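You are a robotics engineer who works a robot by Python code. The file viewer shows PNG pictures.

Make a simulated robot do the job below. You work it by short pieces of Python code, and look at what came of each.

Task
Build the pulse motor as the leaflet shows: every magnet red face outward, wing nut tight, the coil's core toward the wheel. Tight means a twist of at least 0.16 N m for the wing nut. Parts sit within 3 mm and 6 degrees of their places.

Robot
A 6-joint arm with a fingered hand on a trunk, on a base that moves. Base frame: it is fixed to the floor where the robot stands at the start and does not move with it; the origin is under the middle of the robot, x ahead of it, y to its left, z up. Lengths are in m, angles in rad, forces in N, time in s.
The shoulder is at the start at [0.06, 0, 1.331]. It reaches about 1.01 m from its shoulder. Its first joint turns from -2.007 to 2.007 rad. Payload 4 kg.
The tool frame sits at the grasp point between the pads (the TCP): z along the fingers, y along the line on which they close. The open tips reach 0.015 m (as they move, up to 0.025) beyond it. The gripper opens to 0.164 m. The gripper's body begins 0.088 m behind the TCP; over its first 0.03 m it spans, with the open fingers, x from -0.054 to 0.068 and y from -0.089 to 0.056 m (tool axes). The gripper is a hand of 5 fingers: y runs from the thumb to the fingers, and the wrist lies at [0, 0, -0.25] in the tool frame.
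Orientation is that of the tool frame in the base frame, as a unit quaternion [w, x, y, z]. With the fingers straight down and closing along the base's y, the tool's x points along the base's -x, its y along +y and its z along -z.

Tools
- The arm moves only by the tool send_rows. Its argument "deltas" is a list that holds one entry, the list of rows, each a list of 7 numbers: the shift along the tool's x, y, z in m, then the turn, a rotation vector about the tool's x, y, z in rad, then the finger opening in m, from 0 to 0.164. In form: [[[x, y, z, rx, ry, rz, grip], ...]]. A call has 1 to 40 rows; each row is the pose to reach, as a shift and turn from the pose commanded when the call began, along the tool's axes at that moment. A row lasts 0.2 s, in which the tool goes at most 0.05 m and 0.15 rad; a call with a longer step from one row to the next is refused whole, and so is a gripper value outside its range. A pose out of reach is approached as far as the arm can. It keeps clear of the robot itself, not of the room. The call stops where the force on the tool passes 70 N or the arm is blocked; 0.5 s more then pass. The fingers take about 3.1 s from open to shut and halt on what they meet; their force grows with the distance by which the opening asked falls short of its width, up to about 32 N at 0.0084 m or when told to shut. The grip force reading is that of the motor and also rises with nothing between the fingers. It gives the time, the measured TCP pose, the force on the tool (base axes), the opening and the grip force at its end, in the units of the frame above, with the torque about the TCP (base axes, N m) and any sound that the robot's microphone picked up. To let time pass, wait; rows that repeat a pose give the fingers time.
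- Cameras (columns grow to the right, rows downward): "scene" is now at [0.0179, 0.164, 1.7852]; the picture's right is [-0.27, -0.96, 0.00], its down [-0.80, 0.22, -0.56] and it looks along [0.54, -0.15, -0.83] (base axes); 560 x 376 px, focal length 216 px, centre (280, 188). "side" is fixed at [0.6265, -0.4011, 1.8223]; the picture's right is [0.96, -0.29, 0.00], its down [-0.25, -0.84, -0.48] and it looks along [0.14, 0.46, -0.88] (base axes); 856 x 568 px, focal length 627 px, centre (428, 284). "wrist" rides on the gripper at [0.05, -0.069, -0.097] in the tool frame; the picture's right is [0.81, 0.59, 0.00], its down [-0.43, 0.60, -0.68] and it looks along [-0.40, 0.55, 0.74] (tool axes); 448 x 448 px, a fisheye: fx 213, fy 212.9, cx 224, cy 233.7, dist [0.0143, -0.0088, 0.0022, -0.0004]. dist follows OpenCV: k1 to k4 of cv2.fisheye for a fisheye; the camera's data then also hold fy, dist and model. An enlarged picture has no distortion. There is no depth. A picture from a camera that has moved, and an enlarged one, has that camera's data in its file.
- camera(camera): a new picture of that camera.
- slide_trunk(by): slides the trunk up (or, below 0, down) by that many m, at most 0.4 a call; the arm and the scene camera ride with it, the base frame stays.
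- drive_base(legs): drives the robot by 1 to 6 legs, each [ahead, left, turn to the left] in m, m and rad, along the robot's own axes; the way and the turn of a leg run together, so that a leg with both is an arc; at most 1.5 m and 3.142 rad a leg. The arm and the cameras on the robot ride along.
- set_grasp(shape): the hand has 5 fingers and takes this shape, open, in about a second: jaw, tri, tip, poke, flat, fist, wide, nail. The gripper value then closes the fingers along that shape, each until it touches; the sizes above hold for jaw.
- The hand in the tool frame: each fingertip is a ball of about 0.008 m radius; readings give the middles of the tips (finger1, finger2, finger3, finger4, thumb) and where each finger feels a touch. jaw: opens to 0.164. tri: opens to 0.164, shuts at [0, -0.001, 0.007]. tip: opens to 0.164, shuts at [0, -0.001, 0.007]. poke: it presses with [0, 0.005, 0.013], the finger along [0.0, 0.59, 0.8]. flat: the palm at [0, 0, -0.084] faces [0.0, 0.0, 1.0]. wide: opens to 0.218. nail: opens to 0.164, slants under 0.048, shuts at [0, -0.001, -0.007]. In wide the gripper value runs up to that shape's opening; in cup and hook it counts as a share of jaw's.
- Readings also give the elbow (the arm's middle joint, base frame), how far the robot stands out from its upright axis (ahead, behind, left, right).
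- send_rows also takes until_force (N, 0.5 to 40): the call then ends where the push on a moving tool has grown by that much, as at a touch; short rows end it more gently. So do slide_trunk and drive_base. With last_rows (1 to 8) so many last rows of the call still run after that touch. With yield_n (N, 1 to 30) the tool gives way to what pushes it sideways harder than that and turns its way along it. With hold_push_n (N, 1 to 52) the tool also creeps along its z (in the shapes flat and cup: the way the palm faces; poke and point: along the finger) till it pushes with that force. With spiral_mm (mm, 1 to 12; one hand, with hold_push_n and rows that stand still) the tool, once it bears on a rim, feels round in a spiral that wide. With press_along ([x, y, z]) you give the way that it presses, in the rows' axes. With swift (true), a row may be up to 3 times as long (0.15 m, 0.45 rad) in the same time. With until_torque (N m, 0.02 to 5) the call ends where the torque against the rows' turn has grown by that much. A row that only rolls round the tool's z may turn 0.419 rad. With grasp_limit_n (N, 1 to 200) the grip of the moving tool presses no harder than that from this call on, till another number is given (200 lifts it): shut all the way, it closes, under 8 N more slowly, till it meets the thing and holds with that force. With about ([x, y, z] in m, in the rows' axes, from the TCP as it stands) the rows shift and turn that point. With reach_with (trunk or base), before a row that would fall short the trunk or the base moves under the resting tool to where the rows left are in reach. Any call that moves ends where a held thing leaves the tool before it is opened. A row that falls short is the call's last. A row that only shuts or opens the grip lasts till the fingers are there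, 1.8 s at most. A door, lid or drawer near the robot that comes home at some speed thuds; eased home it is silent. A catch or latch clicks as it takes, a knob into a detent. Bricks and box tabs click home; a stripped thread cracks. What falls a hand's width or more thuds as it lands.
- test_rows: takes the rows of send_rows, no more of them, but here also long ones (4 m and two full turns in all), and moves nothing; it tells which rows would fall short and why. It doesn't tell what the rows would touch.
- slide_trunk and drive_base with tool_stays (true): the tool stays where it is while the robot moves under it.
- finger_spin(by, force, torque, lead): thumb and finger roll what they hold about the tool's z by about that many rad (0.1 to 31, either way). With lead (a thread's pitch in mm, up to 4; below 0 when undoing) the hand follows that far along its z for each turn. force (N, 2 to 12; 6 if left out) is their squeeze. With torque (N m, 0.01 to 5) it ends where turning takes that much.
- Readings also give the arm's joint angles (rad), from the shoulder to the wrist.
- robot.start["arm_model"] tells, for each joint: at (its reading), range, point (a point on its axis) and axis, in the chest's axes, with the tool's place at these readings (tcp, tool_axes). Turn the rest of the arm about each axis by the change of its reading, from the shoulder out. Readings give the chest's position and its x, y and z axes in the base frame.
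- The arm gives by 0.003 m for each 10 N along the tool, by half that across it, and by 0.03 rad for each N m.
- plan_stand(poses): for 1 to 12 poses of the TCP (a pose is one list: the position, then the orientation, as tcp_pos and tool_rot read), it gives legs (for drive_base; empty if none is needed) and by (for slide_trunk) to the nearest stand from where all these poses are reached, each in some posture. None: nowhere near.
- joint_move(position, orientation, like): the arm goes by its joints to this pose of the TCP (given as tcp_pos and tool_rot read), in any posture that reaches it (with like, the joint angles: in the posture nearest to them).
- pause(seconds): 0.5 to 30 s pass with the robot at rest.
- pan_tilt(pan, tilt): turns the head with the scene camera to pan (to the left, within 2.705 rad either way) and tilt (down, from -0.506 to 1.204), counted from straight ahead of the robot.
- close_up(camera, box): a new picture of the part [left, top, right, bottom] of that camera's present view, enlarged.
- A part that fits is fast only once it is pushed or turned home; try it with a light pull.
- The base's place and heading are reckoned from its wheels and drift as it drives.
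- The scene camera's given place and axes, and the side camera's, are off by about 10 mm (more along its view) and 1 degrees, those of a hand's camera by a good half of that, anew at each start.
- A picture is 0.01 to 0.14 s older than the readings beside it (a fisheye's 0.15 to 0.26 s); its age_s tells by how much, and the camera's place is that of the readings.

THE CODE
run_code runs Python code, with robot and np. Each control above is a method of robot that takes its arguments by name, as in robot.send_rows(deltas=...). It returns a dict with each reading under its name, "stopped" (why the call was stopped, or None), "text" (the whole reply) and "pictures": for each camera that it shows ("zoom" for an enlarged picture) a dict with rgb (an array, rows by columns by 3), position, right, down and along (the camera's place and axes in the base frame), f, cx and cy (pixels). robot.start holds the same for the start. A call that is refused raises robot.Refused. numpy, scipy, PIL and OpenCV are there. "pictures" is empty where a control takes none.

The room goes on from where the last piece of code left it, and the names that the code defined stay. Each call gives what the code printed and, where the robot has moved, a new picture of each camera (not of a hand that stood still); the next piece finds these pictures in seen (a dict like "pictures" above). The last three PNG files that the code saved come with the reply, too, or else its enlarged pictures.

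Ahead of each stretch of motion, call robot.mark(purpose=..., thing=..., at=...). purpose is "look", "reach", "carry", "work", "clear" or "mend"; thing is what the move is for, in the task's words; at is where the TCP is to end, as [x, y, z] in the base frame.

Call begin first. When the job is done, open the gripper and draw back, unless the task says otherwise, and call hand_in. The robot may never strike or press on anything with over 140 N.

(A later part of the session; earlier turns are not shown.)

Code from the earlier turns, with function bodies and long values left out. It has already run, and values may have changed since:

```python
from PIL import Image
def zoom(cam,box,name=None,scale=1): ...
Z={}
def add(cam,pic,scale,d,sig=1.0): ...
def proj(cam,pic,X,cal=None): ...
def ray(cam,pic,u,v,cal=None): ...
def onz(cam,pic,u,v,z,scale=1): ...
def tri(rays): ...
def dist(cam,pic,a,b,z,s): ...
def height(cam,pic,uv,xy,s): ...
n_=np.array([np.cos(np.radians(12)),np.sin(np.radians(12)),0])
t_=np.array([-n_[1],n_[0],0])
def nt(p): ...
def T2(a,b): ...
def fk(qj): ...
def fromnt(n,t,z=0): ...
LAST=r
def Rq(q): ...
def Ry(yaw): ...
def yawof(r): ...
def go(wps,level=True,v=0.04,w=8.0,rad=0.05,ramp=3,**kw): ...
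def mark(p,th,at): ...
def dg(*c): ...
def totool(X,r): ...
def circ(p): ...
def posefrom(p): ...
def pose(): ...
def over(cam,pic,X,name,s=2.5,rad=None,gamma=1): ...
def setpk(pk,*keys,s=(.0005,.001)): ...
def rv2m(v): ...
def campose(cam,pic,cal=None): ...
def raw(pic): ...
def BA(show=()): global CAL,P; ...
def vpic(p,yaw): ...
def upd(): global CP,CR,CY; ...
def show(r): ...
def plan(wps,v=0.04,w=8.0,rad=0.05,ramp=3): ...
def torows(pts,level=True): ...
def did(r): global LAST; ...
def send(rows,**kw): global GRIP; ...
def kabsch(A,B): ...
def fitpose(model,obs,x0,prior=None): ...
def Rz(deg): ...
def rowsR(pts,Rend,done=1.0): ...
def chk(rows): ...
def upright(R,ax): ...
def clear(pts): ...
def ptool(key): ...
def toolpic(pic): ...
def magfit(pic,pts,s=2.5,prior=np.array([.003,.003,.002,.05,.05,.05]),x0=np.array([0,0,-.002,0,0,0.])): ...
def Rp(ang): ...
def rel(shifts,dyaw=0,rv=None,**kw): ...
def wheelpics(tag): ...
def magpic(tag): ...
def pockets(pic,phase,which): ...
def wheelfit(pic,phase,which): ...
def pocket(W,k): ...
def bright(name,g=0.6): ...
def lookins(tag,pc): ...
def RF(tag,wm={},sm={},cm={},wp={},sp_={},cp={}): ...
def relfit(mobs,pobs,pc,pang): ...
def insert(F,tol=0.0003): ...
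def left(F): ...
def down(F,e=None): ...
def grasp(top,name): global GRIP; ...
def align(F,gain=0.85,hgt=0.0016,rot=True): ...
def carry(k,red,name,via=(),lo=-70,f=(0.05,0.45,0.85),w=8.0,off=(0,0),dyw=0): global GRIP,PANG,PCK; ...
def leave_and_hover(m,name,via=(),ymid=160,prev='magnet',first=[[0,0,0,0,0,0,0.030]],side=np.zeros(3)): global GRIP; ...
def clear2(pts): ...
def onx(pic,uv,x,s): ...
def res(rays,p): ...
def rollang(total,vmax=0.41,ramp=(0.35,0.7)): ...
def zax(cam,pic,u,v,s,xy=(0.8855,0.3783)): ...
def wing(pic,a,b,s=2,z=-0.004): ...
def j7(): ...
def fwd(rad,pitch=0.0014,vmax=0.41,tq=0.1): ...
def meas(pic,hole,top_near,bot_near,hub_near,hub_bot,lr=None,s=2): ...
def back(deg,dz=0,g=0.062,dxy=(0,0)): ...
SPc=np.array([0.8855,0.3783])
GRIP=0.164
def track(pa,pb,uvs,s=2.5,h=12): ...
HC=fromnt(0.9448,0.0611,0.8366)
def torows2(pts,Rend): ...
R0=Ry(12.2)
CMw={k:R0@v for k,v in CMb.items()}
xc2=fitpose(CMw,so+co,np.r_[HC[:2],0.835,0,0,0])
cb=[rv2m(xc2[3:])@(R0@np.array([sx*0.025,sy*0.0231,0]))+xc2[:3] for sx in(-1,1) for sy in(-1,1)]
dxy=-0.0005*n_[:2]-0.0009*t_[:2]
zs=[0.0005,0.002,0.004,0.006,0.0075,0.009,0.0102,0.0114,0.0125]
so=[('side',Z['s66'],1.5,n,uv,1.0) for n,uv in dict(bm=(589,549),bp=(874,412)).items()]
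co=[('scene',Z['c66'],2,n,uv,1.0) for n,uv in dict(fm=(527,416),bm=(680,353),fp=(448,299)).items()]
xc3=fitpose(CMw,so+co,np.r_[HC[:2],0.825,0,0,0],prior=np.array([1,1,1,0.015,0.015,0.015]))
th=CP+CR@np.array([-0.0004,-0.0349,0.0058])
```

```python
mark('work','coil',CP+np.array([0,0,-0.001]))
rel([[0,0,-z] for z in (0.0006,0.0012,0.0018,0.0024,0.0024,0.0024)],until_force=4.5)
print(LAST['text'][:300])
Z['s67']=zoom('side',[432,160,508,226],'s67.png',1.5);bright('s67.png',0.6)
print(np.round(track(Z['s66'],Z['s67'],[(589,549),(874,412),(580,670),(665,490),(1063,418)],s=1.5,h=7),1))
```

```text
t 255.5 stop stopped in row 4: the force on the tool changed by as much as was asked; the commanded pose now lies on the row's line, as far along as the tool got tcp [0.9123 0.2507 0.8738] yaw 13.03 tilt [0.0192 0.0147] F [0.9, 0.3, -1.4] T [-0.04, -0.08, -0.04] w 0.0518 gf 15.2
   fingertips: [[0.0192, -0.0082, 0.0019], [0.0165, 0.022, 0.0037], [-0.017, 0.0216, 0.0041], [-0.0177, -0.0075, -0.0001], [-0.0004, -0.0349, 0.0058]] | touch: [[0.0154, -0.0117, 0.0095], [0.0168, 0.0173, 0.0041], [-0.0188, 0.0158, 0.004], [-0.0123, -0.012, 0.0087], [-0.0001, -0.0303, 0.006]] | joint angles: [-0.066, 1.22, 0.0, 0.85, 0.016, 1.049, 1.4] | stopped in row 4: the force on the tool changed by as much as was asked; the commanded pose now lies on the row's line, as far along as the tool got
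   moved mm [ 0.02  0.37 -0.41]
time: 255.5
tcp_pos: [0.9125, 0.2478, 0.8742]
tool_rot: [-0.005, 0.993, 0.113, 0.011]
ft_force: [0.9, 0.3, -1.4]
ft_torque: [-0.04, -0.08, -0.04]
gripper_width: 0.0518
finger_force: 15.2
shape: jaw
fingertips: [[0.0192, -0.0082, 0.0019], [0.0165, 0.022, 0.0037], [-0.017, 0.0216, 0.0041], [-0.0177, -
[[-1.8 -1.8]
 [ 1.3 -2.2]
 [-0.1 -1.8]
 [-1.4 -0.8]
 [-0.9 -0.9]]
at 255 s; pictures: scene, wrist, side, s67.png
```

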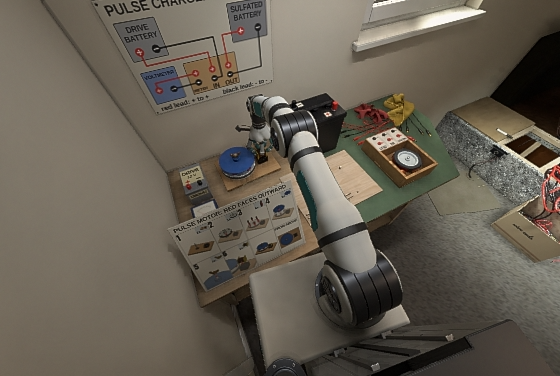

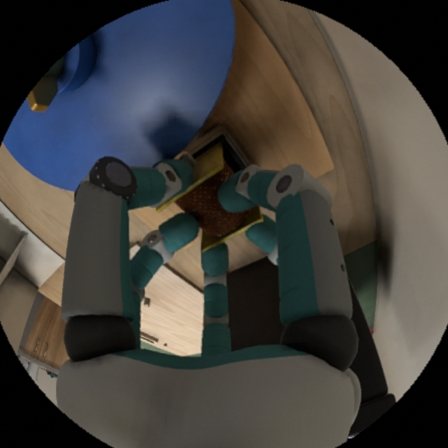

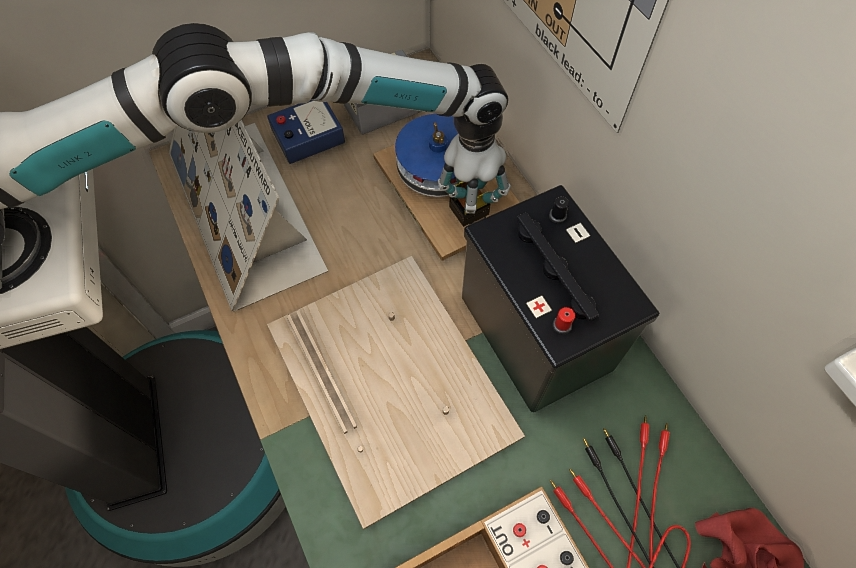

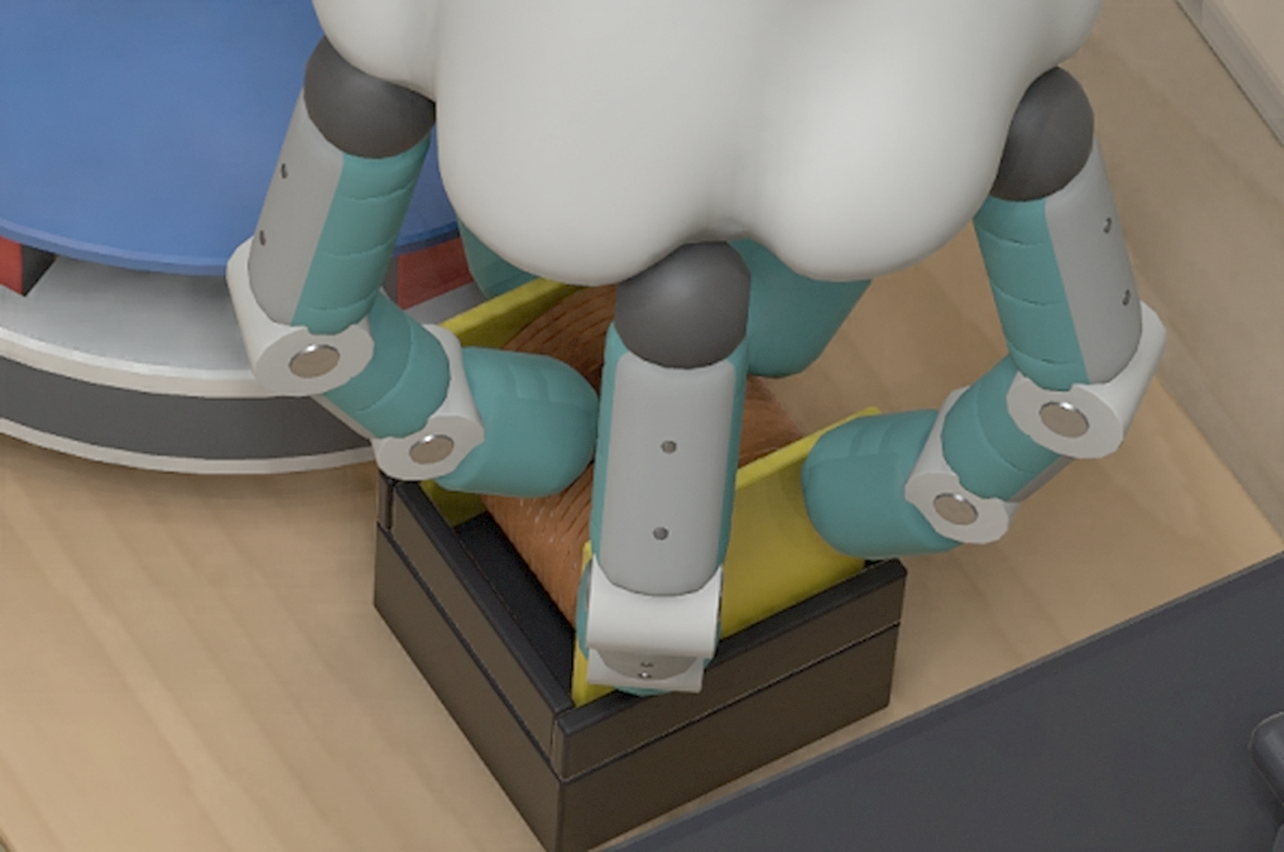

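```python
E=fromnt(0.72,-0.01,0.985)
p0=CP.copy()
first=[np.r_[p0+np.array([0,0,z]),CY,g] for z,g in ((0.001,0.0595),(0.004,0.062),(0.010,0.066),(0.022,0.072))]
sv=(CP.copy(),GRIP)
CP=first[-1][:3].copy();GRIP=0.072
rest=plan([(p0+np.array([0,0,0.075]),CY,0.085),(E,CY,0.14)],v=0.036,rad=0.05,ramp=2)
CP,GRIP=sv
pts=np.array(first+list(rest));print(len(pts),clear(pts));print(np.round([np.r_[nt(x[:3]),x[4]] for x in pts],3))
rows=chk([[0,0,0,0,0,0,0.057]]+torows(pts,level=False))
mark('clear','coil',E)
send(rows+[rows[-1]])
Z['s68']=zoom('side',[385,105,505,230],'s68.png',1.5);bright('s68.png',0.7)
Z['s69']=zoom('side',[432,160,508,226],'s69.png',1.5);bright('s69.png',0.6)
Z['c69']=zoom('scene',[212,138,282,192],'c69.png',2);bright('c69.png',0.6)
```

```text
13 [0.055 0.015]
[[ 0.944  0.056  0.875  0.06 ]
 [ 0.944  0.056  0.878  0.062]
 [ 0.944  0.056  0.884  0.066]
 [ 0.944  0.056  0.896  0.072]
 [ 0.944  0.056  0.913  0.076]
 [ 0.934  0.052  0.943  0.086]
 [ 0.902  0.043  0.956  0.095]
 [ 0.869  0.034  0.961  0.103]
 [ 0.836  0.024  0.966  0.112]
 [ 0.803  0.014  0.972  0.12 ]
 [ 0.77   0.005  0.977  0.128]
 [ 0.737 -0.005  0.982  0.136]
 [ 0.72  -0.01   0.985  0.14 ]]
t 259.4 stop None tcp [0.7048 0.1385 0.9864] yaw 13.19 tilt [0.0184 0.0158] F [-0.1, -0.7, 0.0] T [0.05, -0.04, 0.0] w 0.1285 gf 0.0
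   fingertips: [[0.0706, -0.0225, 0.0071], [0.0438, 0.0607, 0.0067], [-0.0436, 0.0599, 0.0071], [-0.0712, -0.0226, 0.0075], [-0.0007, -0.0761, 0.0066]] | joint angles: [0.122, 0.489, 0.0, 1.862, 0.028, 0.771, 1.197]
at 260 s; pictures: scene, wrist, side, s68.png, s69.png, c69.png
```

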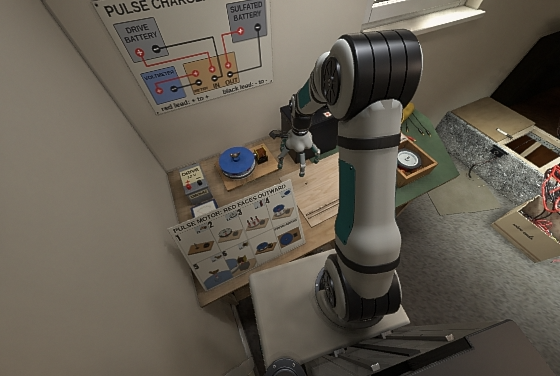

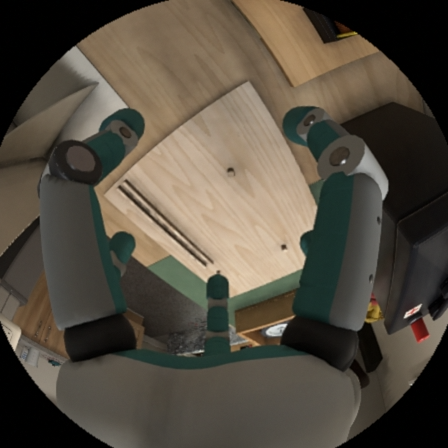

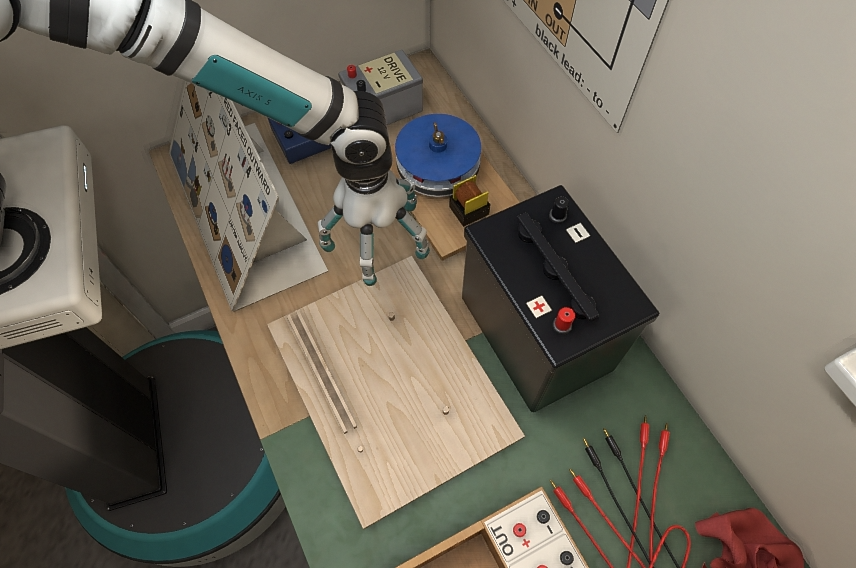

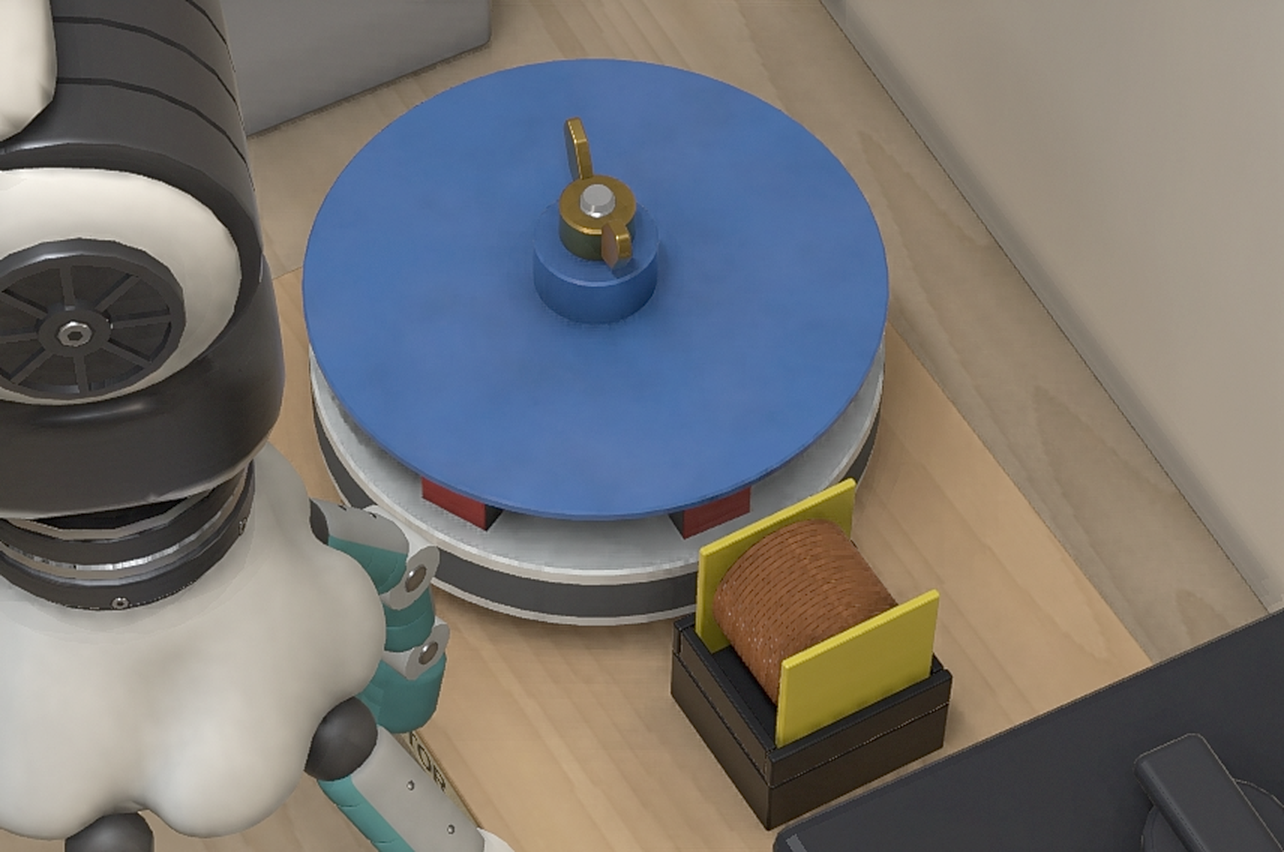

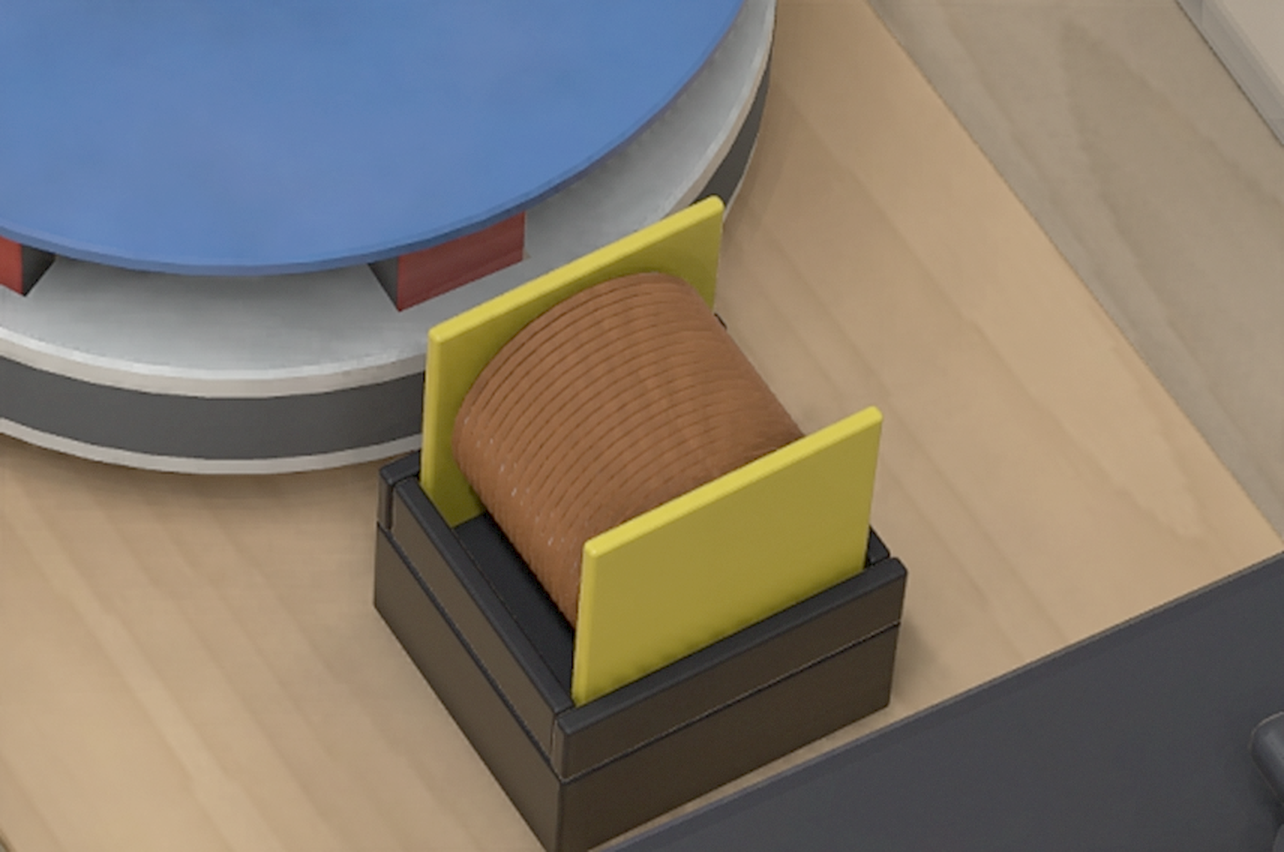

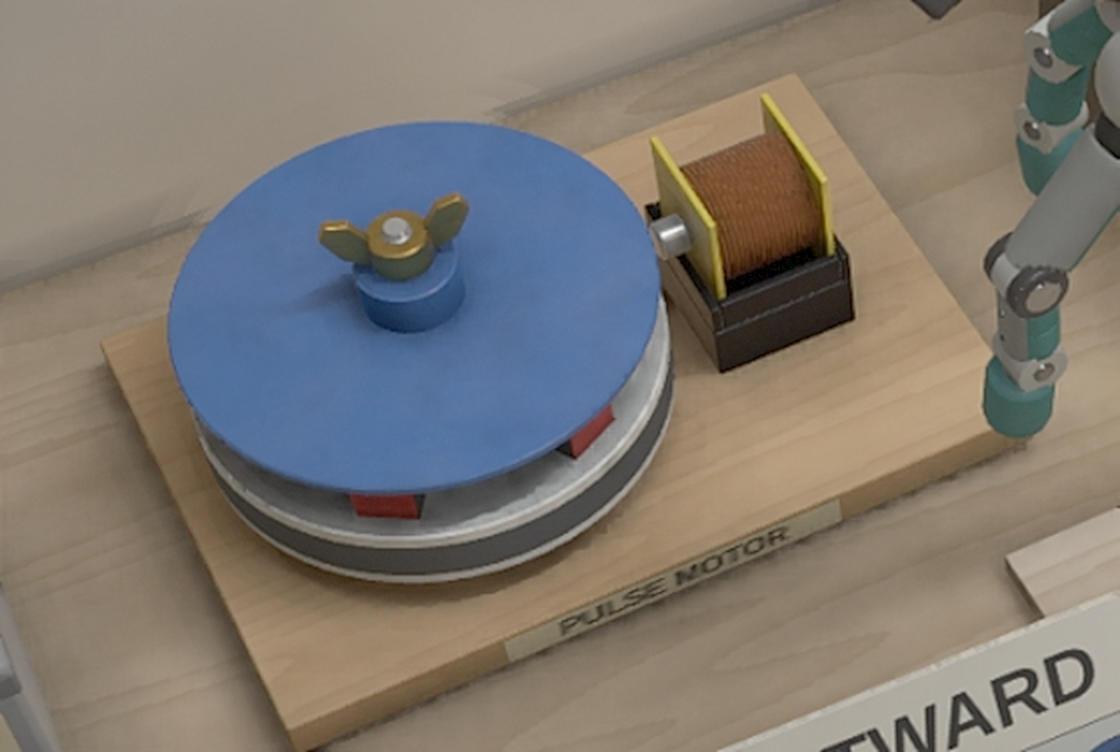

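```python
so=[('side',Z['s69'],1.5,n,uv,1.0) for n,uv in dict(bm=(592,547),bp=(874,412),fm=(436,333),fp=(716,201)).items()]
co=[('scene',Z['c69'],2,n,uv,1.0) for n,uv in dict(fm=(715,224),bm=(826,180),fp=(656,141),bp=(766,98)).items()]
xc4=fitpose(CMw,so+co,np.r_[HC[:2],0.825,0,0,0])
print('coil bottom nt',np.round(nt(xc4[:3]),4),'holder',np.round(nt(HC),4),'rot deg',np.round(np.degrees([xc4[3:5]@n_[:2],xc4[3:5]@t_[:2],xc4[5]]),2))
a=onz('side',Z['s68'],574,122,0.907,1.5);b=onz('side',Z['s68'],625,245,0.907,1.5);print('wing dir now',np.degrees(np.arctan2(*(a-b)[1::-1])),'at tightening',79.9+10.5)
Z['lf']=zoom('scene',[160,175,315,300],'lf.png',2)
now=robot.camera(camera='side')['pictures']['side']['rgb'];st=robot.start['pictures']['side']['rgb']
Image.fromarray(np.vstack([st,now])).save('cmp.png')
```

```text
fit [0.911  0.2563 0.8236 0.0058 0.0011 0.0047] sd [0.45 0.5  0.4  8.11 8.45 4.39] res [ 0.2  0.3  0.4  0.5 -0.5 -0.2 -0.8  0.7 -1.4  0.2 -0.7 -0.3 -0.8 -1.5 -0.4 -1.5]
coil bottom nt [0.9444 0.0613 0.8236] holder [0.9448 0.0611 0.8366] rot deg [ 0.34 -0.01  0.27]
wing dir now 89.88300486093578 at tightening 90.4
at 260 s; pictures: lf.png, cmp.png
```

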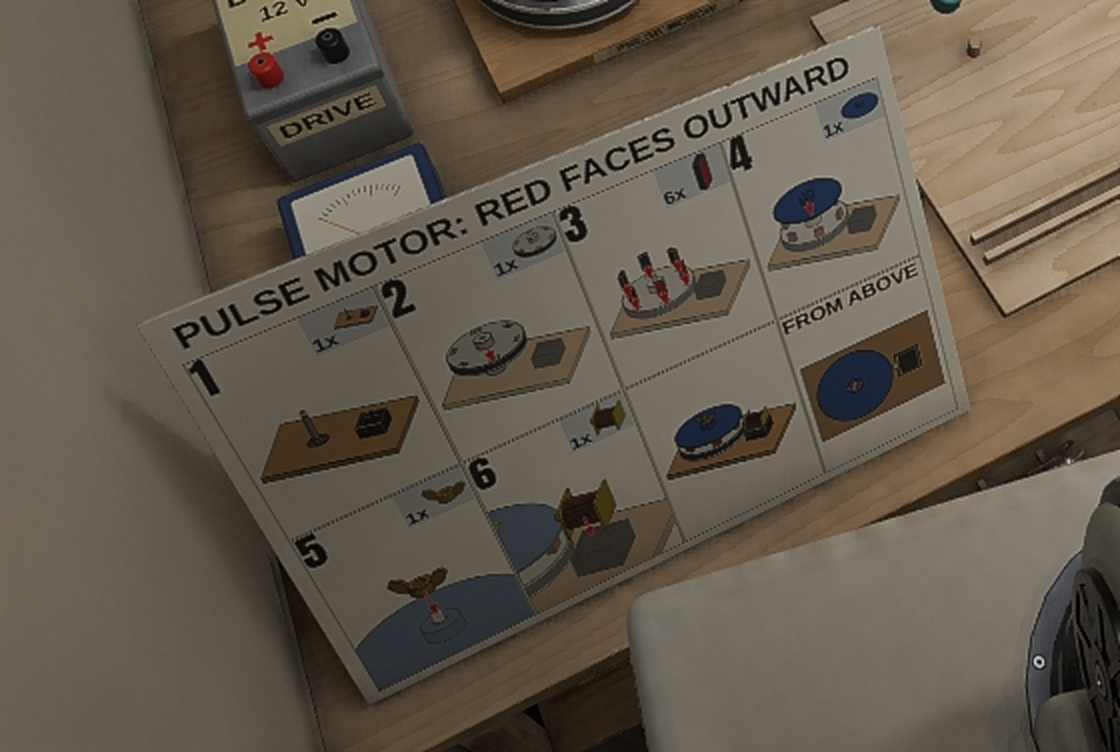

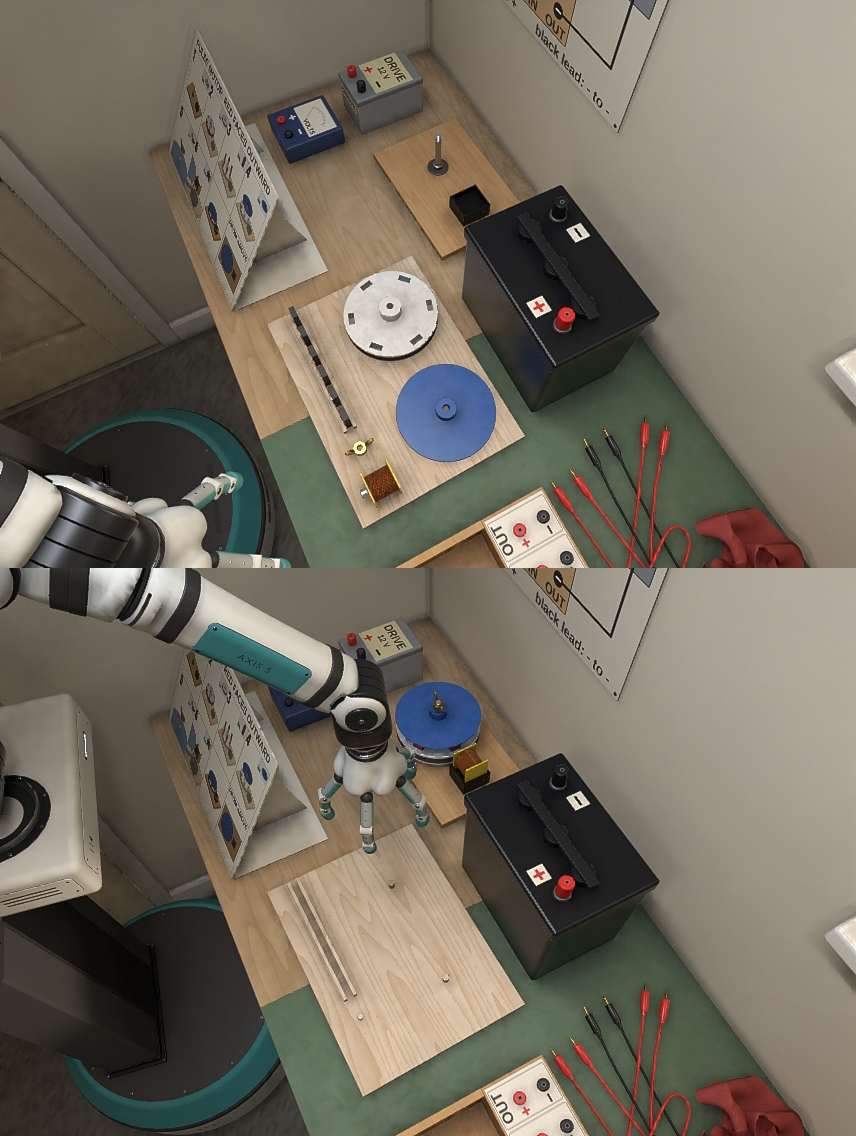

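Request:
hand_in()

```text
Handed in.
```

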